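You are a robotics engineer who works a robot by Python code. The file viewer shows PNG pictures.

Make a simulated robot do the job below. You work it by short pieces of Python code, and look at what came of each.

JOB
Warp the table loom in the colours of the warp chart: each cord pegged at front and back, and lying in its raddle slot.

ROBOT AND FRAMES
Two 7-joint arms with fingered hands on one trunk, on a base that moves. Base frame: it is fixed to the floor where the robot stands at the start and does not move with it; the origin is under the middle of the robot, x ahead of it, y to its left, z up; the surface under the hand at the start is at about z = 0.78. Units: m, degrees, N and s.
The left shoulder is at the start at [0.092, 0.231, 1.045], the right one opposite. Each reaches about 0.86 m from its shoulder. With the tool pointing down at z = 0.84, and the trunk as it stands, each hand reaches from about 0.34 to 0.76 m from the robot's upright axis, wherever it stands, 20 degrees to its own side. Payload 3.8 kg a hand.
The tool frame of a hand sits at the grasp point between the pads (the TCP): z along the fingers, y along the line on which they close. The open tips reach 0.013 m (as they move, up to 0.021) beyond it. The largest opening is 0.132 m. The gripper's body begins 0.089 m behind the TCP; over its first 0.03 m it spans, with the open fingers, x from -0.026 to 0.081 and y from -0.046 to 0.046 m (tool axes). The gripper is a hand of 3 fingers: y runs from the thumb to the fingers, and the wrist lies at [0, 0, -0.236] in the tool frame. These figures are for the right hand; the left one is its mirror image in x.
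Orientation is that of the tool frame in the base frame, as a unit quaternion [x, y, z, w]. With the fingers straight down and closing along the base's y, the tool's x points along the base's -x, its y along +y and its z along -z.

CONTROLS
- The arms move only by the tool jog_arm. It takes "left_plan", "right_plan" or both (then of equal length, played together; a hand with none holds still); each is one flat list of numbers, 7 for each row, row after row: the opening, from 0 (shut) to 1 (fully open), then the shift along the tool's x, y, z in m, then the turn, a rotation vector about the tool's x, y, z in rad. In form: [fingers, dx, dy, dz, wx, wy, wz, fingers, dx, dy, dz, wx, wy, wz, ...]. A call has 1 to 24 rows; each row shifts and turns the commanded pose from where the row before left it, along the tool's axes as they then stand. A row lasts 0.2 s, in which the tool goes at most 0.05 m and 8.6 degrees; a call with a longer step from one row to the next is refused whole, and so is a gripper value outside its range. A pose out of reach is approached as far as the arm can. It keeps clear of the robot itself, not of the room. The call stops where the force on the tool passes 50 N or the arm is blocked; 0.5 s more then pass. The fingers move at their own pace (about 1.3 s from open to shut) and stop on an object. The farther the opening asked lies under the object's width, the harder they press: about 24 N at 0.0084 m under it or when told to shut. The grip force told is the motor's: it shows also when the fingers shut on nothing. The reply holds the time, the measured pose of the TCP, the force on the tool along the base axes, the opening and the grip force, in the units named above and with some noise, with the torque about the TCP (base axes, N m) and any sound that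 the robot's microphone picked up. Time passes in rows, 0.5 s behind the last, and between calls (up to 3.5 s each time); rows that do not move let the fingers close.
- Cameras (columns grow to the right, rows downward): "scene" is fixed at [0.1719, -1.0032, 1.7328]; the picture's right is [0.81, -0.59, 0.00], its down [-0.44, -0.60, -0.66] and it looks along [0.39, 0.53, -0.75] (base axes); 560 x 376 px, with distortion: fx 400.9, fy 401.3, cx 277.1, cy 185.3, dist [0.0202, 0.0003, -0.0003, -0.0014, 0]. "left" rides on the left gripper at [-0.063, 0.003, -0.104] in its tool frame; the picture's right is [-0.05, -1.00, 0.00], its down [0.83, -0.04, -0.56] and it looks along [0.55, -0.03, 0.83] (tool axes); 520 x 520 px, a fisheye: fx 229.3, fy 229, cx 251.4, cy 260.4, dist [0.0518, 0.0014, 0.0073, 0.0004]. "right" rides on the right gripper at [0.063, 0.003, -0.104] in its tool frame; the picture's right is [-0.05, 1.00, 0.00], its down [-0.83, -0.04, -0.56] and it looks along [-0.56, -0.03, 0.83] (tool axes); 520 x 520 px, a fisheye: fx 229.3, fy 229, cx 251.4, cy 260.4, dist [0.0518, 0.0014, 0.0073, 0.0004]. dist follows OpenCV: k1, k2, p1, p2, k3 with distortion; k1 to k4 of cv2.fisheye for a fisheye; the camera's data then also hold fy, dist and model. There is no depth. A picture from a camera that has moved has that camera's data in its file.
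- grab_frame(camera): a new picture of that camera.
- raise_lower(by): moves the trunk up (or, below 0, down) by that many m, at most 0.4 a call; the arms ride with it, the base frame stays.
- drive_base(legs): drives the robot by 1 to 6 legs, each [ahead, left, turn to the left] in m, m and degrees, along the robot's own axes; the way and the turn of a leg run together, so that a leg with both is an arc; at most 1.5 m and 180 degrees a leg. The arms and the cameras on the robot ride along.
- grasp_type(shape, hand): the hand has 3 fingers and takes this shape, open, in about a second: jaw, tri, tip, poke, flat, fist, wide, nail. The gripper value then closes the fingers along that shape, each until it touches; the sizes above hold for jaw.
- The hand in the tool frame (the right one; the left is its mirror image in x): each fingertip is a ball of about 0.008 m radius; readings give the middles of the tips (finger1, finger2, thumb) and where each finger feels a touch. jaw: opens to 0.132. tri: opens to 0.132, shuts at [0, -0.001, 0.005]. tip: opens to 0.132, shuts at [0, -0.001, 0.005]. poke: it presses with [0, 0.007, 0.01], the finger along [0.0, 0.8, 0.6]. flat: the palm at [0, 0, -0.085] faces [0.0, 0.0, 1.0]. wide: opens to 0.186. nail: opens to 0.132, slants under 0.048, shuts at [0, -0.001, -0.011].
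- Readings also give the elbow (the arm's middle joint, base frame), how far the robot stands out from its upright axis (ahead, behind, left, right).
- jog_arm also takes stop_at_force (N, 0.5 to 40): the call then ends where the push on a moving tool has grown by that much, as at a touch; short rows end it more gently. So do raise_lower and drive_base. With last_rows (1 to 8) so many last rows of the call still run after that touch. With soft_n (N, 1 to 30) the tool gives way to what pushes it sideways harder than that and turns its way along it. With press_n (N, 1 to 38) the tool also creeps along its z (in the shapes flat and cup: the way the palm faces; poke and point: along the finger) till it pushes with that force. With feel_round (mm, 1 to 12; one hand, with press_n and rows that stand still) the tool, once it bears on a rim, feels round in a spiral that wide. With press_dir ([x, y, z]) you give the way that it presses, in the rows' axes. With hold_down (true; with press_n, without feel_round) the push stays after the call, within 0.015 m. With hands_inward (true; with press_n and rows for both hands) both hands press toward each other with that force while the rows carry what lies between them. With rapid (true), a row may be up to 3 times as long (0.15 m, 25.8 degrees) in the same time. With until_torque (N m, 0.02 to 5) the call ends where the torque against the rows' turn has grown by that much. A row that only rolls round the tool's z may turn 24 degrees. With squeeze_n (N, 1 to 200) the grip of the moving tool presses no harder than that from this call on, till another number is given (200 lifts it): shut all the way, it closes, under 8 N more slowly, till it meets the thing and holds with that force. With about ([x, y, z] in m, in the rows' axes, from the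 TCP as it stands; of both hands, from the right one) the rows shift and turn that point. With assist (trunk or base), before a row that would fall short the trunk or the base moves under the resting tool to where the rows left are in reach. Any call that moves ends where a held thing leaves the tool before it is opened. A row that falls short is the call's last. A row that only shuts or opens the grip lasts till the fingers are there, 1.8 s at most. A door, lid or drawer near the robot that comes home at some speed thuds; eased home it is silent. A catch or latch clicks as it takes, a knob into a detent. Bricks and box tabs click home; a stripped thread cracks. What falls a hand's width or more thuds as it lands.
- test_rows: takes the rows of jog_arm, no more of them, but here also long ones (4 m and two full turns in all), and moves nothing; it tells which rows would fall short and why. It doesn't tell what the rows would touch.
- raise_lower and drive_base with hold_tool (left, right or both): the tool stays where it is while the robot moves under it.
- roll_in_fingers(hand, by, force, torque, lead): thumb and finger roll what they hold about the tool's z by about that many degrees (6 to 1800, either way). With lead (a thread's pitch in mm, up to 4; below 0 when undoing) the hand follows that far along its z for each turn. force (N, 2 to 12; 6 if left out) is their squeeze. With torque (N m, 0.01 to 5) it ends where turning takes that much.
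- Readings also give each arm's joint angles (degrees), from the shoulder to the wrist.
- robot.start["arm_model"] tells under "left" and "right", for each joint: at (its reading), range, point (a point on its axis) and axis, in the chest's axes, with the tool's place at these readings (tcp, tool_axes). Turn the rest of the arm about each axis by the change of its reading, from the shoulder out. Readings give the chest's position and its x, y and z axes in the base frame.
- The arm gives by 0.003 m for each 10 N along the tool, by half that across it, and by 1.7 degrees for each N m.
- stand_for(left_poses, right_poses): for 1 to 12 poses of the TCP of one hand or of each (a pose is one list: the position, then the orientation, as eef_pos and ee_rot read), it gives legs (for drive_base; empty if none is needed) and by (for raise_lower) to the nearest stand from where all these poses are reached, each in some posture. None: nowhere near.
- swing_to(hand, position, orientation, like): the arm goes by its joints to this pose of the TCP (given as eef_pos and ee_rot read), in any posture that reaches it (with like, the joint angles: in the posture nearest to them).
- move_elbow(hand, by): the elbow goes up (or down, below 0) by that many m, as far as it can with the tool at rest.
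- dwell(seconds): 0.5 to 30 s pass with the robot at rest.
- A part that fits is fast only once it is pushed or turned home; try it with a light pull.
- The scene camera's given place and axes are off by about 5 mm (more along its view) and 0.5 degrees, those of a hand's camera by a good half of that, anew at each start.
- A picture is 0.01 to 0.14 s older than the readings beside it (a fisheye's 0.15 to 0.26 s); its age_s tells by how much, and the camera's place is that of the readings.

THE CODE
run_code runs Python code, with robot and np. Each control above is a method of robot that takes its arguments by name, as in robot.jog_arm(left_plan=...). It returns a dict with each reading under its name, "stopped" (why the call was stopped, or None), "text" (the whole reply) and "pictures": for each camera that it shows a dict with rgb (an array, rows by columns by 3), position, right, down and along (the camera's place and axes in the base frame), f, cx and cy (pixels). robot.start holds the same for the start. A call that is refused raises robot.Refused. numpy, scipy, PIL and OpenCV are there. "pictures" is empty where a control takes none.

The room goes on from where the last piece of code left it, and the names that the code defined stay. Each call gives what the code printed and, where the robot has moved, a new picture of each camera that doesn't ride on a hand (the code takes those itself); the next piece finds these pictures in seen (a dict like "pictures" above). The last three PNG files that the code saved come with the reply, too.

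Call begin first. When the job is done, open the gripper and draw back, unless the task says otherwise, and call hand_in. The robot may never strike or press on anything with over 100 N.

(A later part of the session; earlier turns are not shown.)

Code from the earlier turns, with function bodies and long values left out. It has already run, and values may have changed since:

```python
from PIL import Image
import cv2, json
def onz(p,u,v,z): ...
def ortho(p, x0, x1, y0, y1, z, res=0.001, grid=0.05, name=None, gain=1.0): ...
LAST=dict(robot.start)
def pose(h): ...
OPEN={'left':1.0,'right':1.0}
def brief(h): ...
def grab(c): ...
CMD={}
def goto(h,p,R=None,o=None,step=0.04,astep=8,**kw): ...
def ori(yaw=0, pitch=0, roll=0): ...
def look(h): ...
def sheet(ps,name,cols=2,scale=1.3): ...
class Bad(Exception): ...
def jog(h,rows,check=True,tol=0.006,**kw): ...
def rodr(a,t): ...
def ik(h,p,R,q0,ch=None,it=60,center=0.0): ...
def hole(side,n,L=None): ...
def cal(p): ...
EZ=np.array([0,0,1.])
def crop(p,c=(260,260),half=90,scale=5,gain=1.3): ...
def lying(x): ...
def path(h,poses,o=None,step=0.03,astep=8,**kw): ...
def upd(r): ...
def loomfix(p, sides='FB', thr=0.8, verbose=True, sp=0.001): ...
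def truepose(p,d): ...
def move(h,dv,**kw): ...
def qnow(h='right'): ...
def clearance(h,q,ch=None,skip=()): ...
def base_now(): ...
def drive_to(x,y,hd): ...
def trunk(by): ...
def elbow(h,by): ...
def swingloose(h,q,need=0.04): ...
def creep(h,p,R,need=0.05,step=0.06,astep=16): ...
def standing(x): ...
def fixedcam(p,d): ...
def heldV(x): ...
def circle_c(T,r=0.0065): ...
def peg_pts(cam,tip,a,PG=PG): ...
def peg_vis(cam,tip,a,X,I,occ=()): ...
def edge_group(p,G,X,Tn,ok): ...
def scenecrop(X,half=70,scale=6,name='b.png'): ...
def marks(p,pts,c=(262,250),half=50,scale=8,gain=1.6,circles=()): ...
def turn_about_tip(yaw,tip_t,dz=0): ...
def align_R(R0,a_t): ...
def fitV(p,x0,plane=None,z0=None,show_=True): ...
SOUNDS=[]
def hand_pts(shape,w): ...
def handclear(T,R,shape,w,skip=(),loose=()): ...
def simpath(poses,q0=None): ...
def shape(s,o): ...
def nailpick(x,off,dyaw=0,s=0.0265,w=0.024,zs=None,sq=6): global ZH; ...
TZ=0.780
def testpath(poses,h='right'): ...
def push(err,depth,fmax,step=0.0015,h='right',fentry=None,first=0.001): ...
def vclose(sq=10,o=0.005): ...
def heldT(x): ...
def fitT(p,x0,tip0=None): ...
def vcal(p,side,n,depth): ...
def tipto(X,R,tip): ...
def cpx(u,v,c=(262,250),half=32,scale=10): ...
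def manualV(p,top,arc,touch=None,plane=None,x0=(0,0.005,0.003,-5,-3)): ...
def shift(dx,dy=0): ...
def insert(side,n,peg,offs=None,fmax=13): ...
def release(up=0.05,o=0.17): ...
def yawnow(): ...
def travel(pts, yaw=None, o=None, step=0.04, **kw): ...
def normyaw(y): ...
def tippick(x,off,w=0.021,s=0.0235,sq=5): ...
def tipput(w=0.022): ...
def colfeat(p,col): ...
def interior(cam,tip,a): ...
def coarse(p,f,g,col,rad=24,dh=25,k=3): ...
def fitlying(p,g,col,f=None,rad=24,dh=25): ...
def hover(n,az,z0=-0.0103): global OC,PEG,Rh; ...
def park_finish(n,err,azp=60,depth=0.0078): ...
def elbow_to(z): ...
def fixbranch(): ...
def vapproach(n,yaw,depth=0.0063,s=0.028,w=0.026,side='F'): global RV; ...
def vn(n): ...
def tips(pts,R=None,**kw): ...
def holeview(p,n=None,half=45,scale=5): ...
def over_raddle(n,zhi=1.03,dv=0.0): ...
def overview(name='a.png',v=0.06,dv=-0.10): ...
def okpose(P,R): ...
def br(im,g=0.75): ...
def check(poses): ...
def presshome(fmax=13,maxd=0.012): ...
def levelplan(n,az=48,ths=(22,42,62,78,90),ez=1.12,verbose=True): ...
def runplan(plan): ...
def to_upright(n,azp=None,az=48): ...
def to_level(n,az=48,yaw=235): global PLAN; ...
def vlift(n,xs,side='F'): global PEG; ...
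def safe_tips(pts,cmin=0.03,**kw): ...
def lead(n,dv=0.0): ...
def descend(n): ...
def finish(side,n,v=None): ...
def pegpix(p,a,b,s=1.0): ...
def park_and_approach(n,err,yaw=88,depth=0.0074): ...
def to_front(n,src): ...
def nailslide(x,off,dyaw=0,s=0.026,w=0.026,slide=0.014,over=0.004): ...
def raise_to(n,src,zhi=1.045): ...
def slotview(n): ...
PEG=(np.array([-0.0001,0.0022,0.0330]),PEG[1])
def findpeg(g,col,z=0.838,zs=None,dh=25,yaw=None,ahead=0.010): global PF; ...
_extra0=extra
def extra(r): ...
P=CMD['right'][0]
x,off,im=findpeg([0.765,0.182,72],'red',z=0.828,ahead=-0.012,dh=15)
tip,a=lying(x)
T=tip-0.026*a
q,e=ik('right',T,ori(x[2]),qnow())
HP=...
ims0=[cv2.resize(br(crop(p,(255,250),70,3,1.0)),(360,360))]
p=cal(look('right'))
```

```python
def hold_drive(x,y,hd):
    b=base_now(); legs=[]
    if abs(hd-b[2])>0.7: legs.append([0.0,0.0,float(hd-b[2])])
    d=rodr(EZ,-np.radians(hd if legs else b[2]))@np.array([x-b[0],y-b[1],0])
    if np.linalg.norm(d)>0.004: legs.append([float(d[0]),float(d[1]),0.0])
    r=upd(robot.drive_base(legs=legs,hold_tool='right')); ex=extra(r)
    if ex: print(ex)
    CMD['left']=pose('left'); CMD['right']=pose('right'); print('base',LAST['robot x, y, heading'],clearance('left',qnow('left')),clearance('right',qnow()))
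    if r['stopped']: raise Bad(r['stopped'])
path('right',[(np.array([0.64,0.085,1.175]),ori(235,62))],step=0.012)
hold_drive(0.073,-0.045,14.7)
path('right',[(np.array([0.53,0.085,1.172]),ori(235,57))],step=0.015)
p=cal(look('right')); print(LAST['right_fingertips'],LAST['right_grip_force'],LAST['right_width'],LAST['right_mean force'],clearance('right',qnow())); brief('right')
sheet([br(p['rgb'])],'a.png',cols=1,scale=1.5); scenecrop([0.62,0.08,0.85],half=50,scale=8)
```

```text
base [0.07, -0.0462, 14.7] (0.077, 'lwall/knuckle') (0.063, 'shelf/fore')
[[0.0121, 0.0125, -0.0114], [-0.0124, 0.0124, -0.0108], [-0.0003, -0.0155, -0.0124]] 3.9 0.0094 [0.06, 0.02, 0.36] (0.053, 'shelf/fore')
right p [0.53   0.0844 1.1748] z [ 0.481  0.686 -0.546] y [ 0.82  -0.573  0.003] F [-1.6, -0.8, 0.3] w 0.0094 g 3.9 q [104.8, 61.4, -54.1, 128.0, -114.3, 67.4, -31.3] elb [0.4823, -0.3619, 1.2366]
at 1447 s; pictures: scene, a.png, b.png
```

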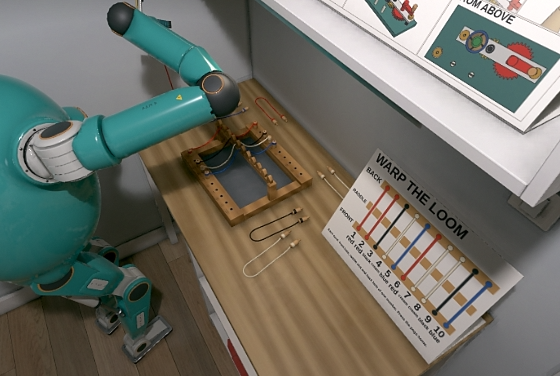

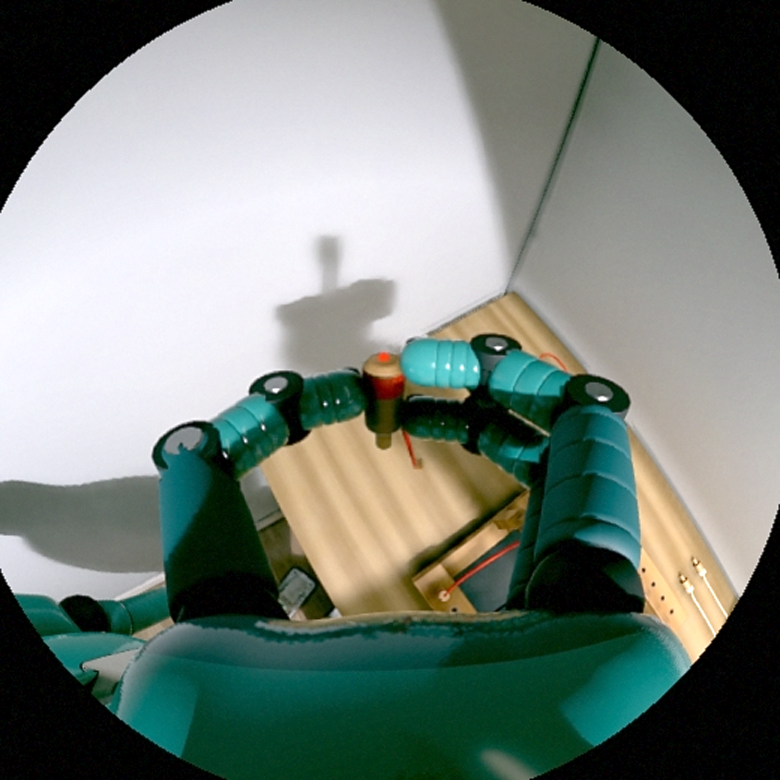

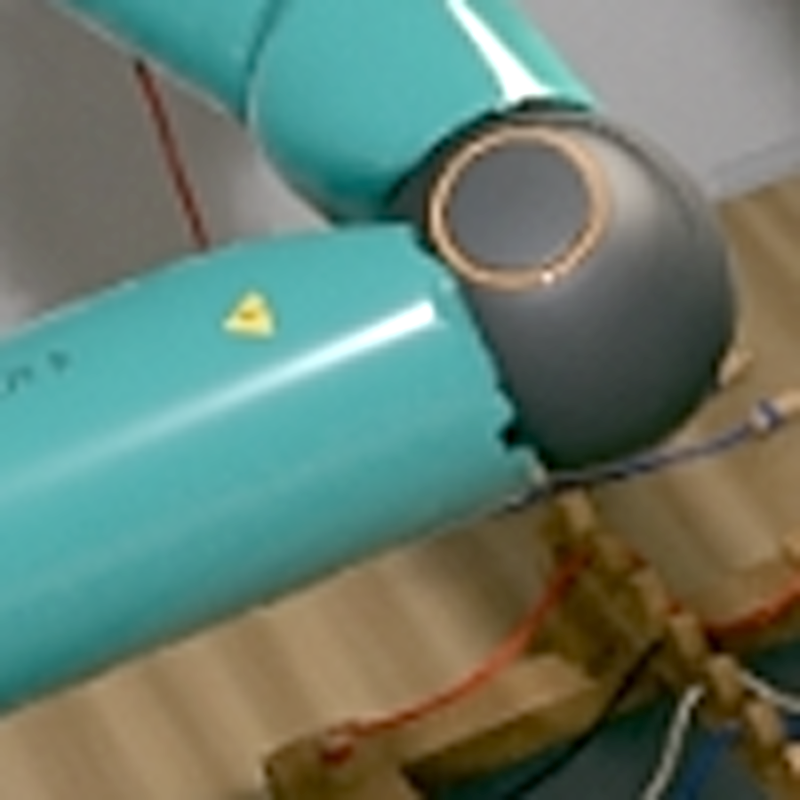

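```python
path('right',[(np.array([0.445,0.085,1.16]),ori(235,50))],step=0.012,astep=3); upd(robot.dwell(seconds=0.8))
LP=[(np.array([0.44,0.055,1.13]),ori(235,42)),(np.array([0.435,-0.03,1.10]),ori(235,27)),(np.array([0.43,-0.11,1.04]),ori(235,10)),(np.array([0.43,-0.19,0.94]),ori(235))]
path('right',LP,step=0.014,astep=5)
pl=cal(look('right')); print(LAST['right_fingertips'],LAST['right_grip_force'],LAST['right_width'])
to_level(7)
err,ims=hover(7,48); sheet(ims,'a.png',cols=3,scale=1.0); print(LAST['right_width'])
Image.fromarray(br(ortho(pl,0.35,0.55,-0.15,0.15,TZ+0.0065,res=0.0004))).save('b.png')
```

```text
[[0.0121, 0.0125, -0.0114], [-0.0121, 0.0104, -0.0111], [0.0, -0.0149, -0.0114]] 4.4 0.0087
right p [ 0.4906 -0.2465  0.8825] z [ 0.669  0.743 -0.002] y [ 0.743 -0.669 -0.002] F [0.5, -0.2, 0.5] w 0.0093 g 4.3 q [-2.8, 89.4, -45.1, 123.1, -109.8, -51.6, -108.1] elb [0.2513, -0.5819, 1.1215]
in hand [  0.4  -0.4 -10.3] [-2.2  0.9] score 1.52
clear (1.4, 'fbeam')
tip-hole mm [-2.   3.1  4.2] axis [ 0.002 -0.001 -1.   ] ['F7', 'F8']
tip-hole mm [-0.2 -0.6  4. ] axis [ 0.002 -0.    -1.   ] ['F7', 'F8']
0.0098
at 1476 s; pictures: scene, a.png, b.png
```

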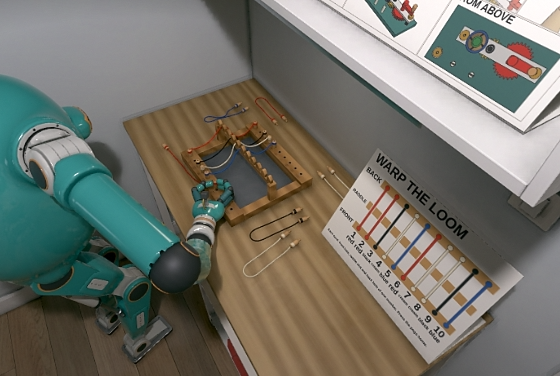

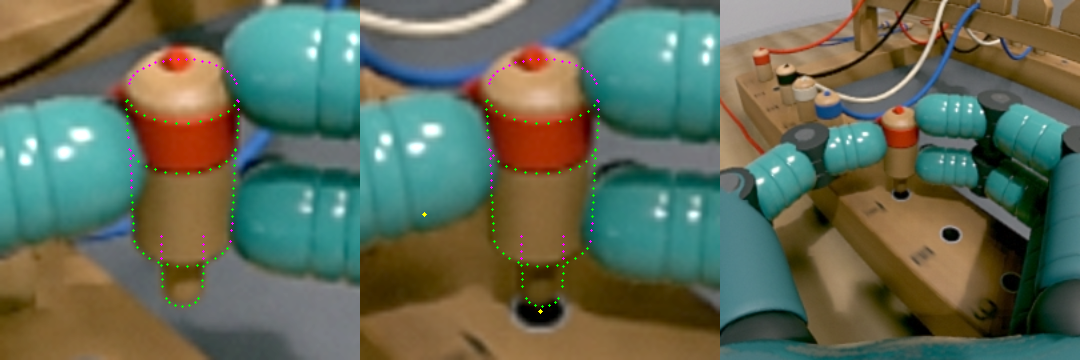

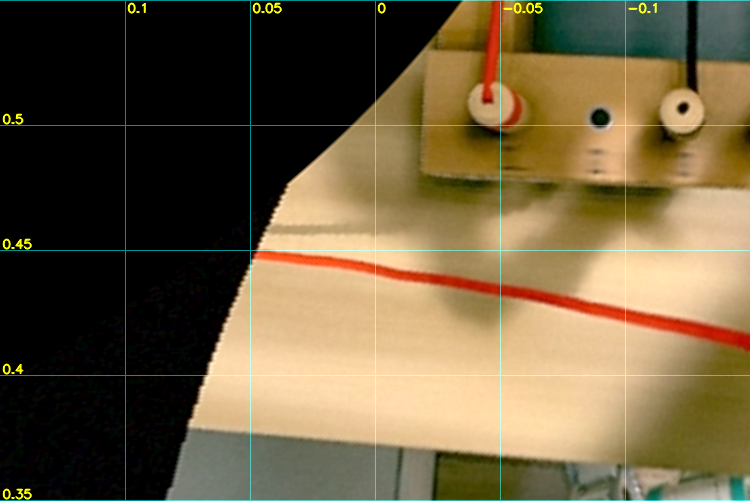

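```python
xs=park_and_approach(7,err,depth=0.0074)
s=grab('scene'); print(onz(s,164,146,TZ+0.0065))
```

```text
limit | 1.0:[0.1, 0.2, 0.5] 2.3:[-0.1, -0.1, 1.8] 3.6:[0.0, 0.4, 1.6] 4.9:[-0.2, -0.0, 2.6] 6.2:[0.1, -0.0, 2.6] 7.4:[0.1, -0.1, 4.3]
right p [ 0.4894 -0.244   0.8836] z [-0.001 -0.003 -1.   ] y [ 0.818 -0.575  0.001] F [0.7, -0.3, -0.4] w 0.0213 g 0.0 q [74.1, 90.4, -67.2, 130.9, -92.3, 76.2, -70.7] elb [0.3839, -0.5159, 1.1896]
clear (13.6, 'fbeam') standing: depth 6.1 tilt [-1.3 -0.1] score 1.51 6
off centre mm [-0.9  0.4 -0.1]
[0.4579 0.0462 0.7865]
at 1508 s; pictures: scene, a.png
```

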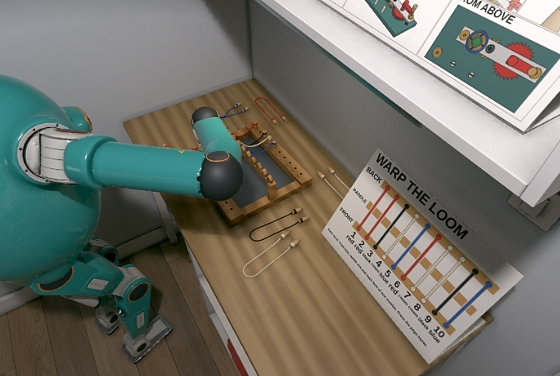

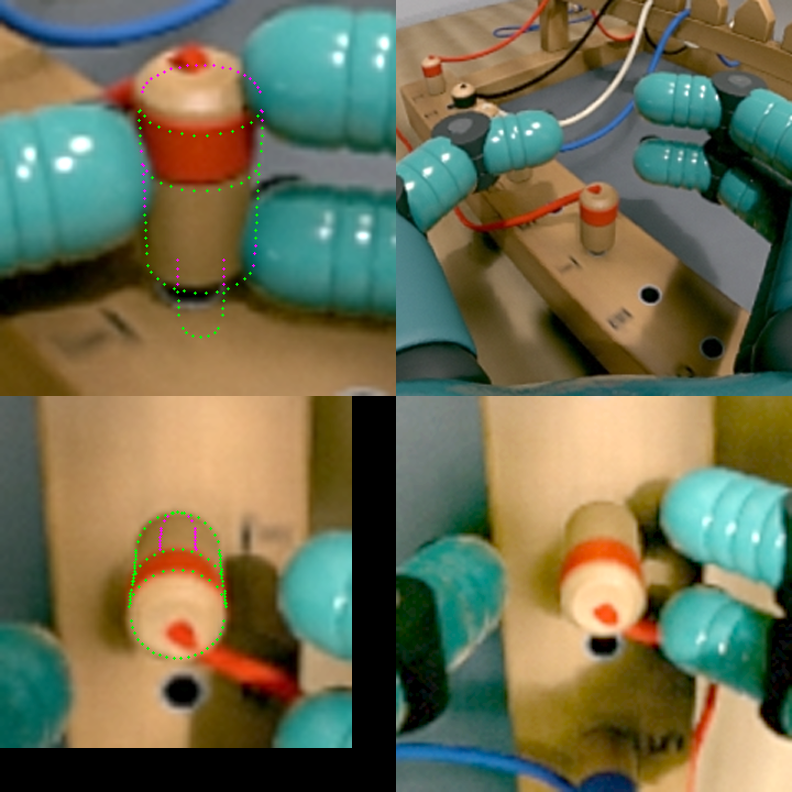

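```python
p2=vlift(7,xs)
sheet(to_front(2,7),'a.png',scale=1.3)
```

```text
[[0.0128, -0.0007, 0.0031], [-0.0121, 0.0123, 0.0057], [-0.0004, -0.0111, 0.004]] [[0.0048, 0.0022, 0.0014], [-0.0064, 0.0079, 0.0048], [0.0009, -0.0026, 0.0036]] 6.7 0.0016 [-0.4, -0.14, -0.33]
tip by hole [-0.2  4.  32.7] 4
[[0.0128, -0.0007, 0.0031], [-0.0121, 0.0123, 0.0057], [0.0005, -0.0096, 0.0035]] [[0.0052, 0.0011, 0.0016], [-0.0071, 0.0081, 0.0052], [-0.0001, -0.0029, 0.0036]] 6.5
tip-hole mm [-0.4  0.1  6.6] axis [ 0.001  0.002 -1.   ] ['F6', 'B2']
[[0.0128, -0.0007, 0.0031], [-0.0121, 0.0123, 0.0057], [0.0005, -0.0096, 0.0035]] [[0.0051, 0.0014, 0.0018], [-0.007, 0.0081, 0.0044], [0.0007, -0.0022, 0.0045]] 7.0 [-0.03, 0.13, 0.16]
at 1516 s; pictures: scene, a.png
```

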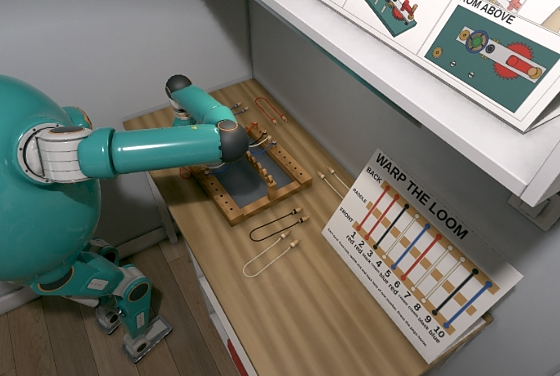

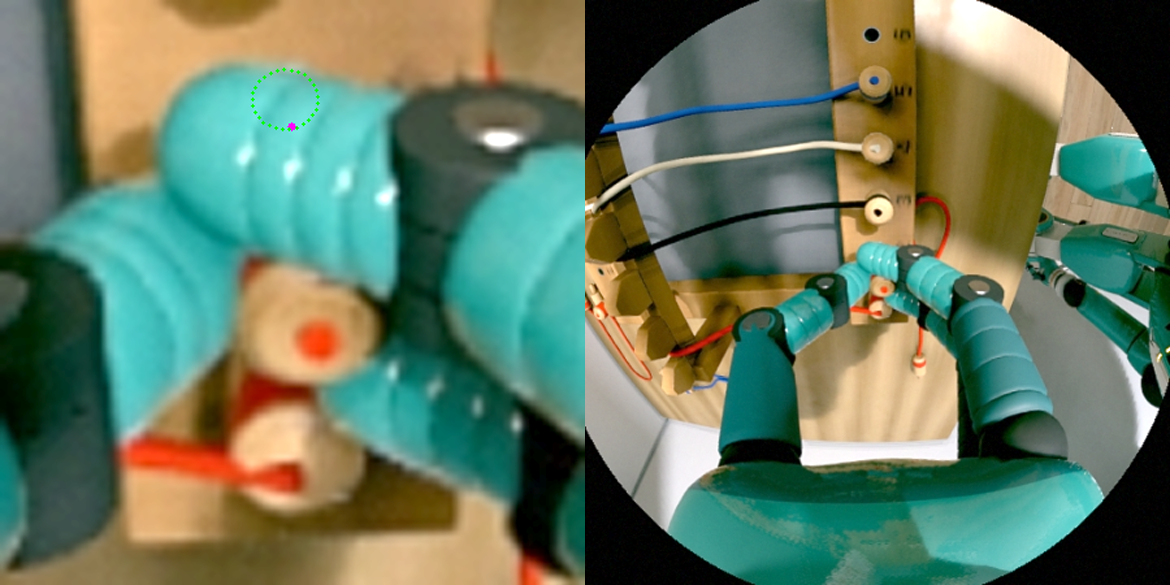

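```python
PEG=(np.array([-0.0009,0.0038,0.0327]),PEG[1])
finish('F',2)
travel([0.47,-0.02,0.93],87,o=0.7)
p=cal(look('right'))
Image.fromarray(br(ortho(p,0.36,0.58,-0.16,0.14,TZ+0.0065,res=0.0004))).save('a.png')
```

```text
tip-hole mm [-0.3  0.7  6.9] axis [ 0.001  0.002 -1.   ] ['F6', 'B2']
tip-hole mm [-0.3  0.4  1.6] axis [ 0.001  0.002 -1.   ] ['F6']
tip-hole mm [-0.1 -0.2  1. ] axis [ 0.001  0.002 -1.   ] ['F6']
(0, 0) 0.7:[-0.4, 0.3, 1.4] 1.7:[-0.2, 0.1, 2.3]
(np.float64(1.9), np.float64(0.0)) 0.7:[-0.1, 0.0, 1.3] 1.7:[0.0, 0.0, 1.2] 2.7:[-0.2, 0.1, 0.9] 3.7:[-0.4, -0.2, 1.2]
limit 6:[0.5, -0.0, 6.2] 8:[0.2, -0.6, 9.2] 10:[0.9, 0.6, 6.6] 12:[0.9, 0.9, 8.6] 14:[1.5, 1.8, 9.7] 16:[1.9, 1.3, 4.4] 18:[1.8, 1.9, 5.3] 20:[2.7, 1.8, 4.6]
limit [[0.0121, -0.0024, 0.0033], [-0.0118, 0.0037, 0.0035], [-0.0006, -0.0075, 0.0029]] 10.4 ['heard: snap', 'heard: snap', 'heard: snap']
Traceback (most recent call last):
  File "code171", line 2, in <module>
    finish('F',2)
    ~~~~~~^^^^^^^
  File "code141", line 8, in finish
    sheet([holeview(p0),cv2.resize(crop(p,(260,250),45,5,2),(450,450))],'a.png'); raise Bad(res)
                                                                                  ^^^^^^^^^^^^^^
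Bad: limit
at 1541 s; pictures: scene, a.png
```

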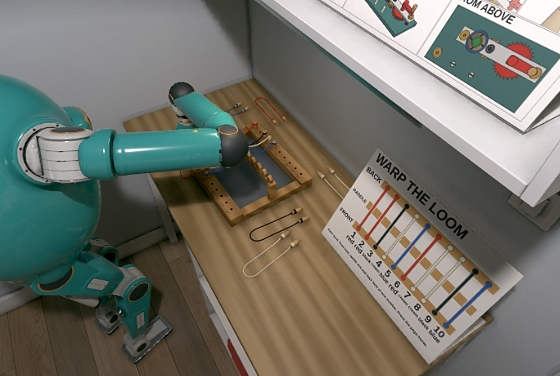

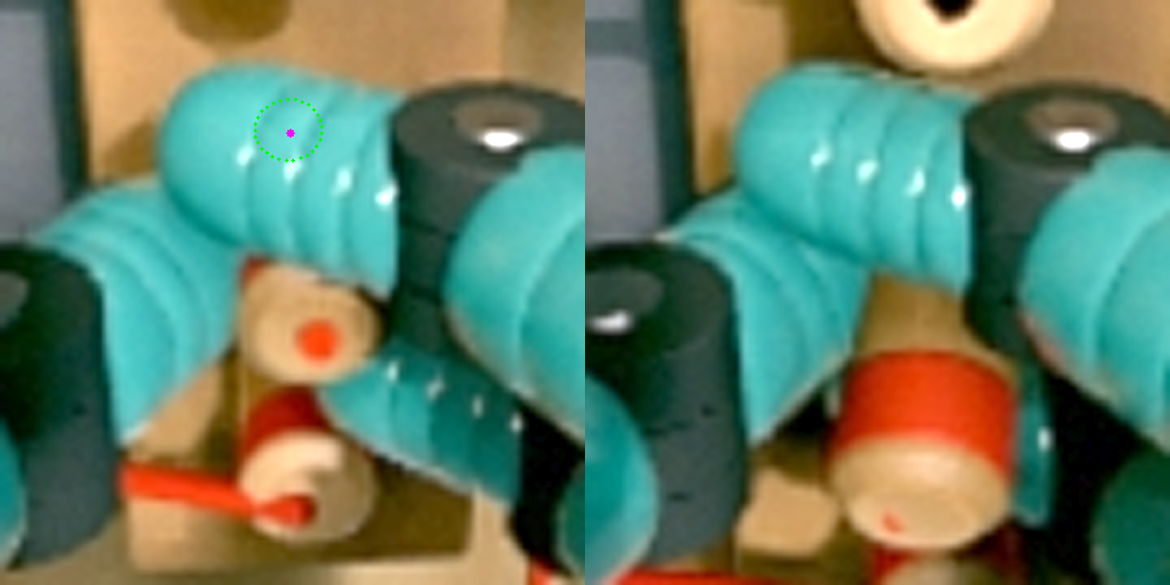

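```python
p=look('right'); print(LAST['right_fingertips'],LAST.get('right_touch'),LAST['right_grip_force'],LAST['right_mean force']); brief('right')
d,D=loomfix(p,verbose=True); t_,R_=truepose(p,d); print('hole in tool',(R_.inv().apply(hole('F',2)-t_)*1000).round(1))
Image.fromarray(br(crop(p,(262,262),60,7,1.0))).save('a.png'); scenecrop(hole('F',2),half=30,scale=12)
```

```text
[[0.0121, -0.0024, 0.0033], [-0.0118, 0.0037, 0.0035], [-0.0006, -0.0075, 0.0029]] [None, [-0.009, 0.0087, -0.0006], None] 10.0 [2.61, 0.92, 4.42]
right p [ 0.5039 -0.0964  0.8362] z [ 0.003  0.006 -1.   ] y [-1.     0.031 -0.003] F [2.4, 1.6, 5.3] w 0.0001 g 10.0 q [80.2, 60.0, -71.9, 117.7, -101.5, 82.5, 92.0] elb [0.478, -0.3934, 1.1162]
no holes seen
hole in tool [-1.   6.9 15.1]
at 1547 s; pictures: scene, a.png, b.png
```

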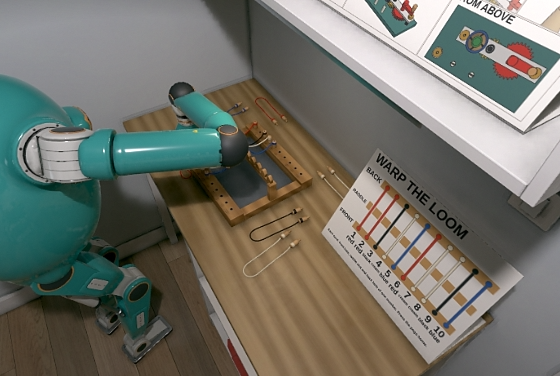

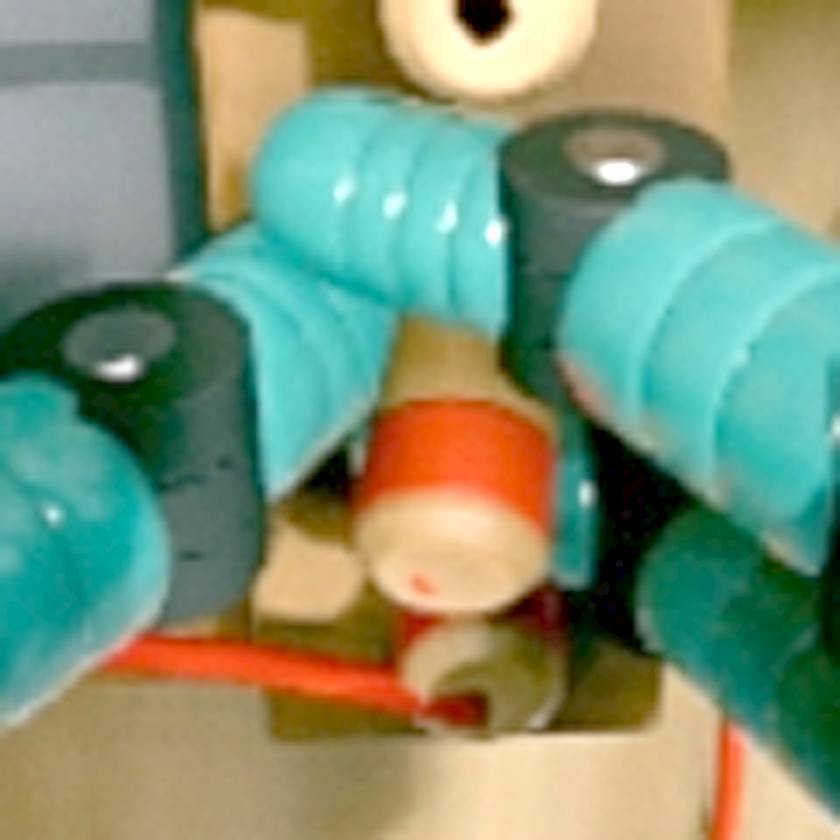

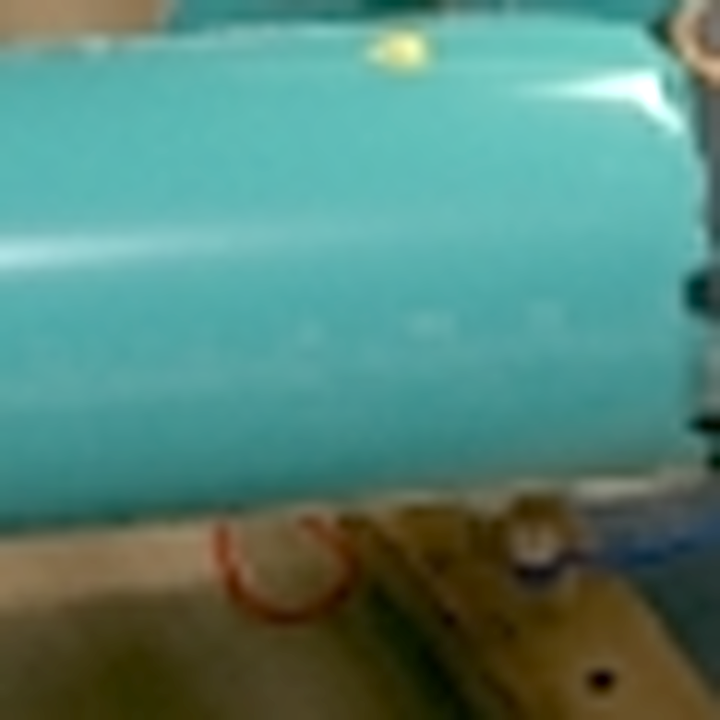

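```python
move('right',[0,0,0.008],step=0.002)
p=look('right'); print(LAST['right_fingertips'],LAST.get('right_touch'),LAST['right_grip_force'],LAST['right_mean force']); ims=[br(crop(p,(262,262),60,4,1.0))]
P=CMD['right'][0]
goto('right',[0.455,P[1],P[2]],step=0.008); 
p=look('right'); print(LAST['right_fingertips'],LAST.get('right_touch'),LAST['right_grip_force'],LAST['right_mean force']); ims.append(br(crop(p,(262,262),60,4,1.0)))
goto('right',[0.42,P[1],P[2]-0.004],step=0.008); goto('right',[0.412,P[1],TZ+0.022],step=0.008)
goto('right',[0.412,P[1],TZ+0.0135],step=0.002,stop_at_force=1.5)
p=look('right'); print(LAST['right_fingertips'],LAST.get('right_touch'),LAST['right_grip_force'],LAST['right_mean force']); ims.append(br(crop(p,(262,262),60,4,1.0))); brief('right')
sheet(ims,'a.png',cols=3,scale=0.9)
```

```text
[[0.0116, -0.0015, 0.0039], [-0.0112, 0.0034, 0.0037], [-0.0006, -0.0075, 0.0029]] [None, [-0.0076, 0.0081, 0.0005], None] 7.4 [0.12, 0.04, -0.52]
[[0.0116, -0.0015, 0.0039], [-0.0112, 0.0034, 0.0037], [-0.0006, -0.0075, 0.0029]] [None, [-0.0081, 0.0082, 0.0004], None] 6.4 [-0.1, -0.31, 0.14]
[[0.0116, -0.0015, 0.0039], [-0.0127, 0.0055, 0.004], [0.0, -0.0078, 0.0033]] [None, [-0.0082, 0.0096, 0.0003], None] 5.1 [-0.01, 0.17, 0.86]
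right p [ 0.4122 -0.0961  0.7942] z [ 0.001  0.001 -1.   ] y [-1.     0.031 -0.001] F [0.1, 0.4, -0.1] w 0.0001 g 5.1 q [74.3, 56.3, -77.1, 131.0, -113.0, 83.0, 108.4] elb [0.4689, -0.3869, 1.0791]
at 1556 s; pictures: scene, a.png
```

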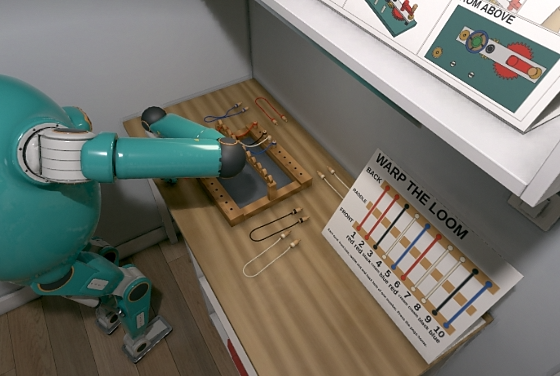

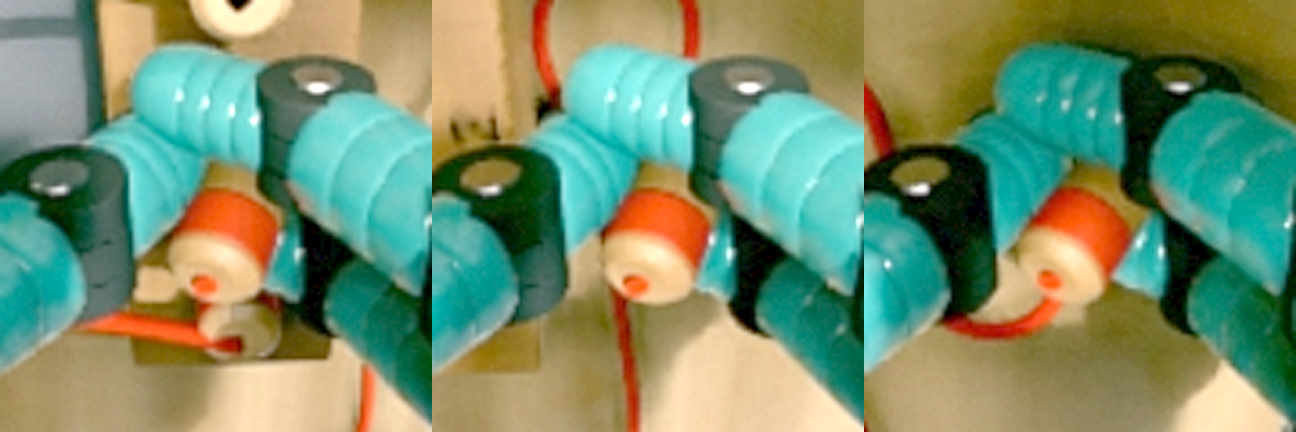

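```python
jog('right',[[0.08,0,0,0,0,0,0]]*3+[[0.15,0,0,0,0,0,0]]*3)
move('right',[0,0,0.06],step=0.01); travel([0.43,-0.06,0.90],87,o=0.7)
p=cal(look('right'))
Image.fromarray(br(ortho(p,0.35,0.56,-0.20,0.12,TZ+0.0065,res=0.0004))).save('a.png')
```

```text
at 1563 s; pictures: scene, a.png
```

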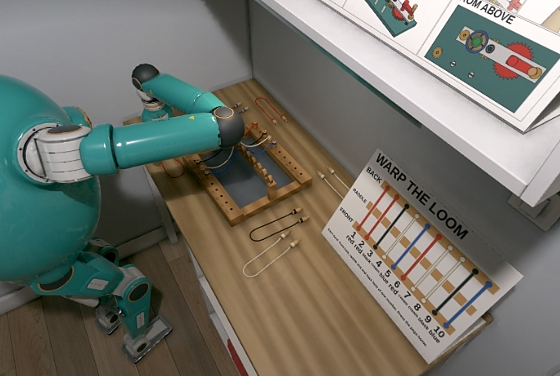

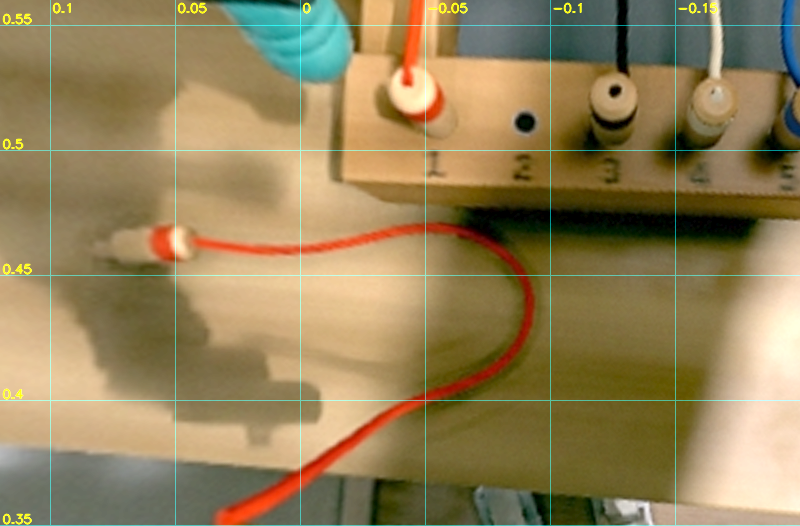

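```python
p=look('right'); print(LAST['right_fingertips'],LAST.get('right_touch'),LAST['right_grip_force'],LAST['right_mean force']); brief('right')
Image.fromarray(br(cv2.resize(p['rgb'],None,fx=1.8,fy=1.8,interpolation=cv2.INTER_CUBIC))).save('a.png'); scenecrop([0.40,-0.06,0.87],half=35,scale=10)
```

```text
[[0.0111, 0.0552, 0.0051], [-0.0109, 0.0545, 0.0051], [-0.0002, -0.0549, 0.0039]] [[0.0065, 0.0581, -0.002], [-0.0076, 0.0579, -0.0039], None] 0.1 [-0.19, -0.11, -0.04]
right p [ 0.4331 -0.0603  0.9   ] z [ 0.001  0.001 -1.   ] y [-0.999  0.054 -0.001] F [1.1, 0.4, 0.4] w 0.0914 g 0.1 q [87.2, 54.9, -67.9, 129.0, -94.9, 90.5, 110.4] elb [0.4911, -0.3547, 1.1372]
at 1564 s; pictures: scene, a.png, b.png
```

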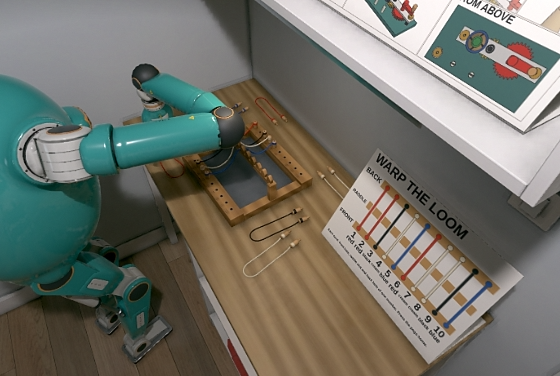

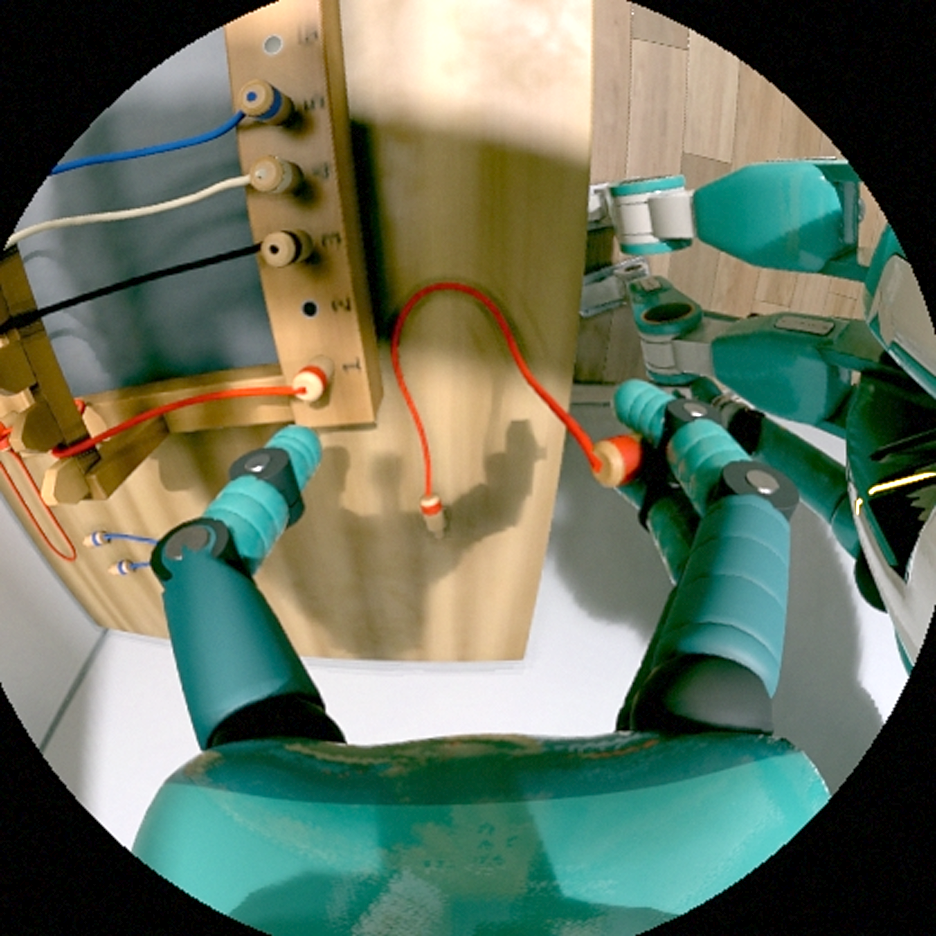

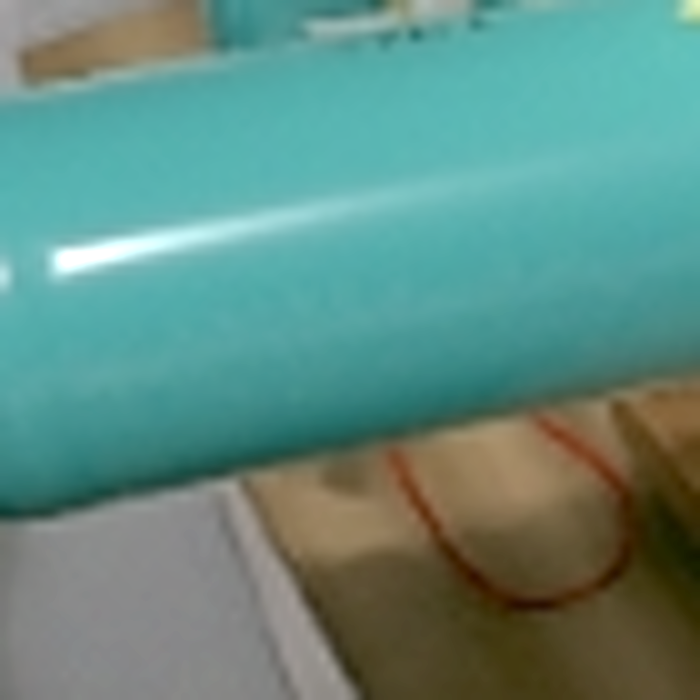

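```python
path('right',[(np.array([0.47,0.0,0.895]),ori(87)),(np.array([0.53,0.09,0.87]),ori(87)),(np.array([0.56,0.14,0.83]),ori(87)),(np.array([0.56,0.14,0.80]),ori(87))],step=0.008)
p=look('right'); print(LAST['right_fingertips'],LAST.get('right_touch'),LAST['right_grip_force'],LAST['right_mean force']); brief('right')
Image.fromarray(br(cv2.resize(p['rgb'],None,fx=1.8,fy=1.8,interpolation=cv2.INTER_CUBIC))).save('a.png')
```

```text
[[0.0123, 0.0549, 0.0044], [-0.0121, 0.0547, 0.0057], [-0.0002, -0.0549, 0.0039]] [[0.0062, 0.0584, -0.0033], [-0.0078, 0.058, -0.0027], None] 0.1 [0.17, -0.27, -0.04]
right p [0.5601 0.1375 0.7993] z [-0.001 -0.001 -1.   ] y [-0.999  0.054  0.001] F [0.1, 0.5, 0.4] w 0.0922 g 0.1 q [91.9, 16.2, -74.9, 61.3, -101.4, 81.8, 81.8] elb [0.4732, -0.1444, 1.084]
at 1574 s; pictures: scene, a.png
```

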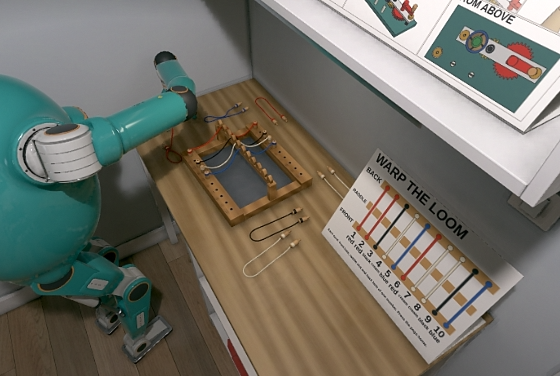

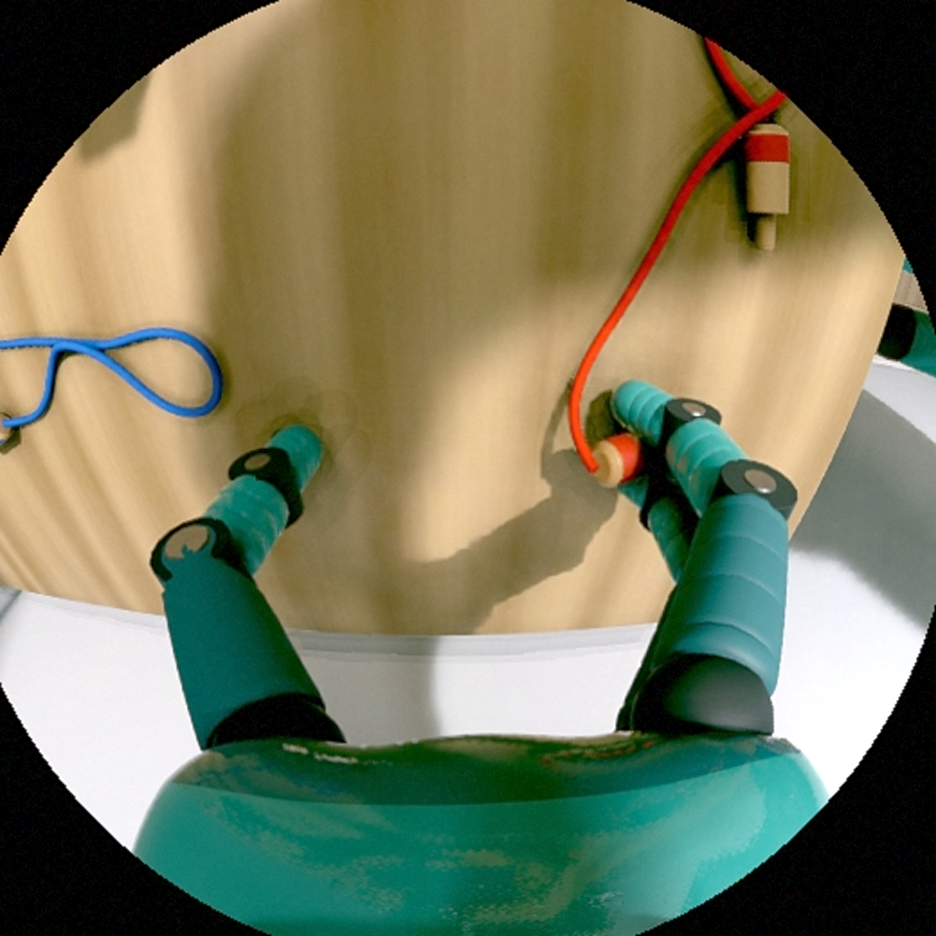

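```python
jog('right',[[1.0,0,0,0,0,0,0]]*4)
p=look('right'); print(LAST['right_fingertips'],LAST.get('right_touch'))
ims=[br(p['rgb'])]
if LAST.get('right_touch'):
    move('right',[0.02,0,0]); upd(robot.grasp_type(shape='wide',hand='right')); OPEN['right']=1.0
    p=look('right'); print(LAST['right_fingertips'],LAST.get('right_touch')); ims.append(br(p['rgb']))
sheet(ims,'a.png',scale=1.3)
```

```text
[[0.0125, 0.0732, 0.0061], [-0.0118, 0.0755, 0.0057], [-0.0002, -0.0754, 0.0056]] [[0.0057, 0.0731, -0.0013], [-0.0083, 0.0732, -0.002], None]
[[0.012, 0.1018, -0.0117], [-0.0116, 0.103, -0.0131], [-0.0004, -0.1005, -0.0156]] [[0.0063, 0.0985, -0.0192], [-0.0082, 0.0987, -0.0199], None]
at 1579 s; pictures: scene, a.png
```

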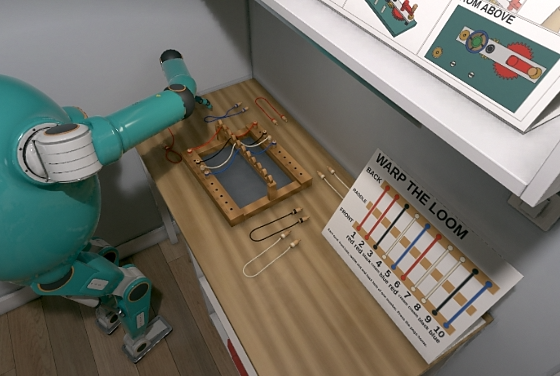

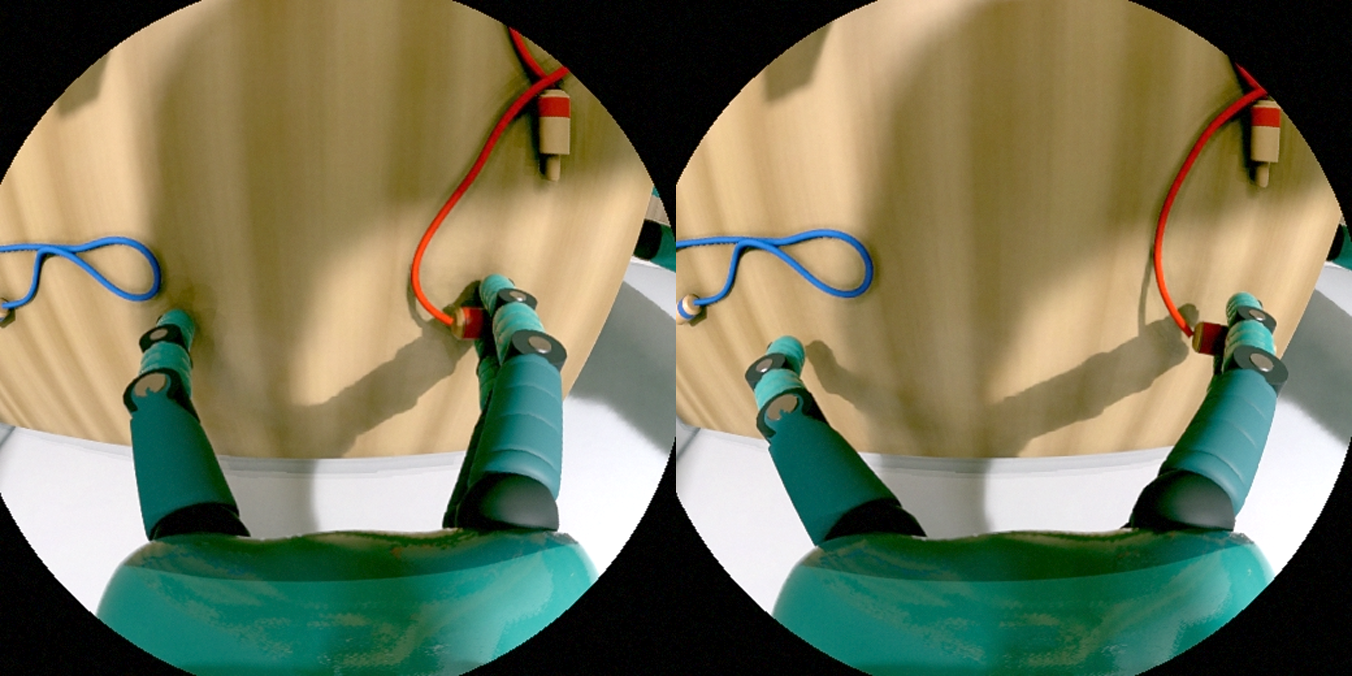

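```python
goto('right',[0.585,0.14,0.804]); upd(robot.grasp_type(shape='tip',hand='right'))
upd(robot.grasp_type(shape='poke',hand='right')); OPEN['right']=1.0
p=look('right'); print(LAST['right_fingertips'],LAST.get('right_touch'),SOUNDS[-2:]); brief('right')
Image.fromarray(br(cv2.resize(p['rgb'],None,fx=1.8,fy=1.8,interpolation=cv2.INTER_CUBIC))).save('a.png')
```

```text
[[0.0125, 0.0188, -0.0221], [-0.0113, 0.019, -0.0232], [0.0001, 0.0302, -0.0203]] [[0.0062, 0.0451, -0.0286], [-0.0073, 0.0418, -0.026], None] ['heard: snap', 'heard: snap']
right p [0.5863 0.1368 0.8029] z [ 0.001 -0.001 -1.   ] y [-0.999  0.054 -0.001] F [0.7, 0.0, 0.0] w 0.0 g 0.2 q [93.0, 14.9, -74.3, 54.2, -100.4, 81.7, 76.2] elb [0.4734, -0.1359, 1.0879]
at 1584 s; pictures: scene, a.png
```

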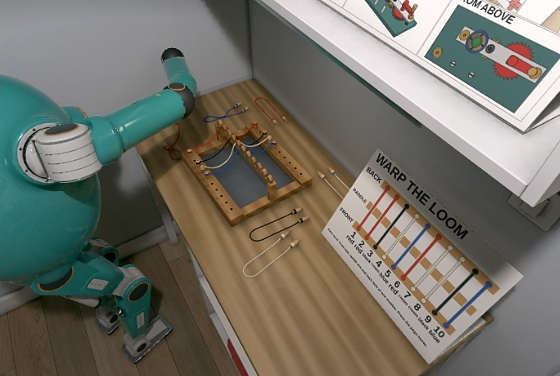

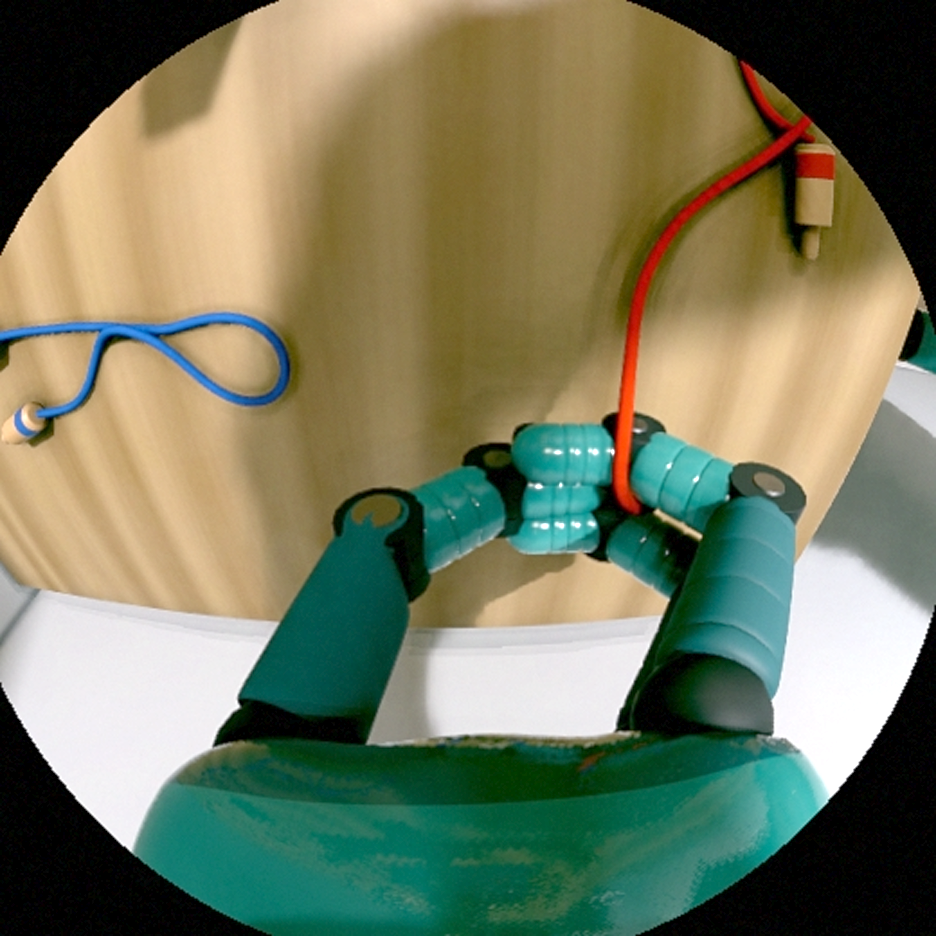

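```python
upd(robot.dwell(seconds=1.0)); print(LAST['right_fingertips'],LAST.get('right_touch'))
move('right',[0,0,0.003])
r=upd(robot.grasp_type(shape='tip',hand='right')); OPEN['right']=1.0; print(extra(r))
p=look('right'); print(LAST['right_fingertips'],LAST.get('right_touch'),SOUNDS[-2:]); brief('right')
Image.fromarray(br(cv2.resize(p['rgb'],None,fx=1.8,fy=1.8,interpolation=cv2.INTER_CUBIC))).save('a.png'); scenecrop([0.52,0.13,0.80],half=35,scale=10)
```

```text
[[0.0117, 0.0163, -0.0215], [-0.0116, 0.0085, -0.0388], [0.0004, 0.0266, -0.0184]] [[0.0044, 0.0389, -0.0243], None, None]

[[0.0117, 0.0737, 0.0064], [-0.0121, 0.0744, 0.0054], [-0.0001, -0.0762, 0.004]] None ['heard: snap', 'heard: snap']
right p [0.5864 0.1363 0.8066] z [ 0.001 -0.001 -1.   ] y [-0.999  0.054 -0.001] F [0.4, -0.1, 0.9] w 0.1323 g 0.0 q [93.3, 14.8, -74.2, 54.0, -100.2, 81.9, 76.1] elb [0.4728, -0.1378, 1.0901]
at 1587 s; pictures: scene, a.png, b.png
```

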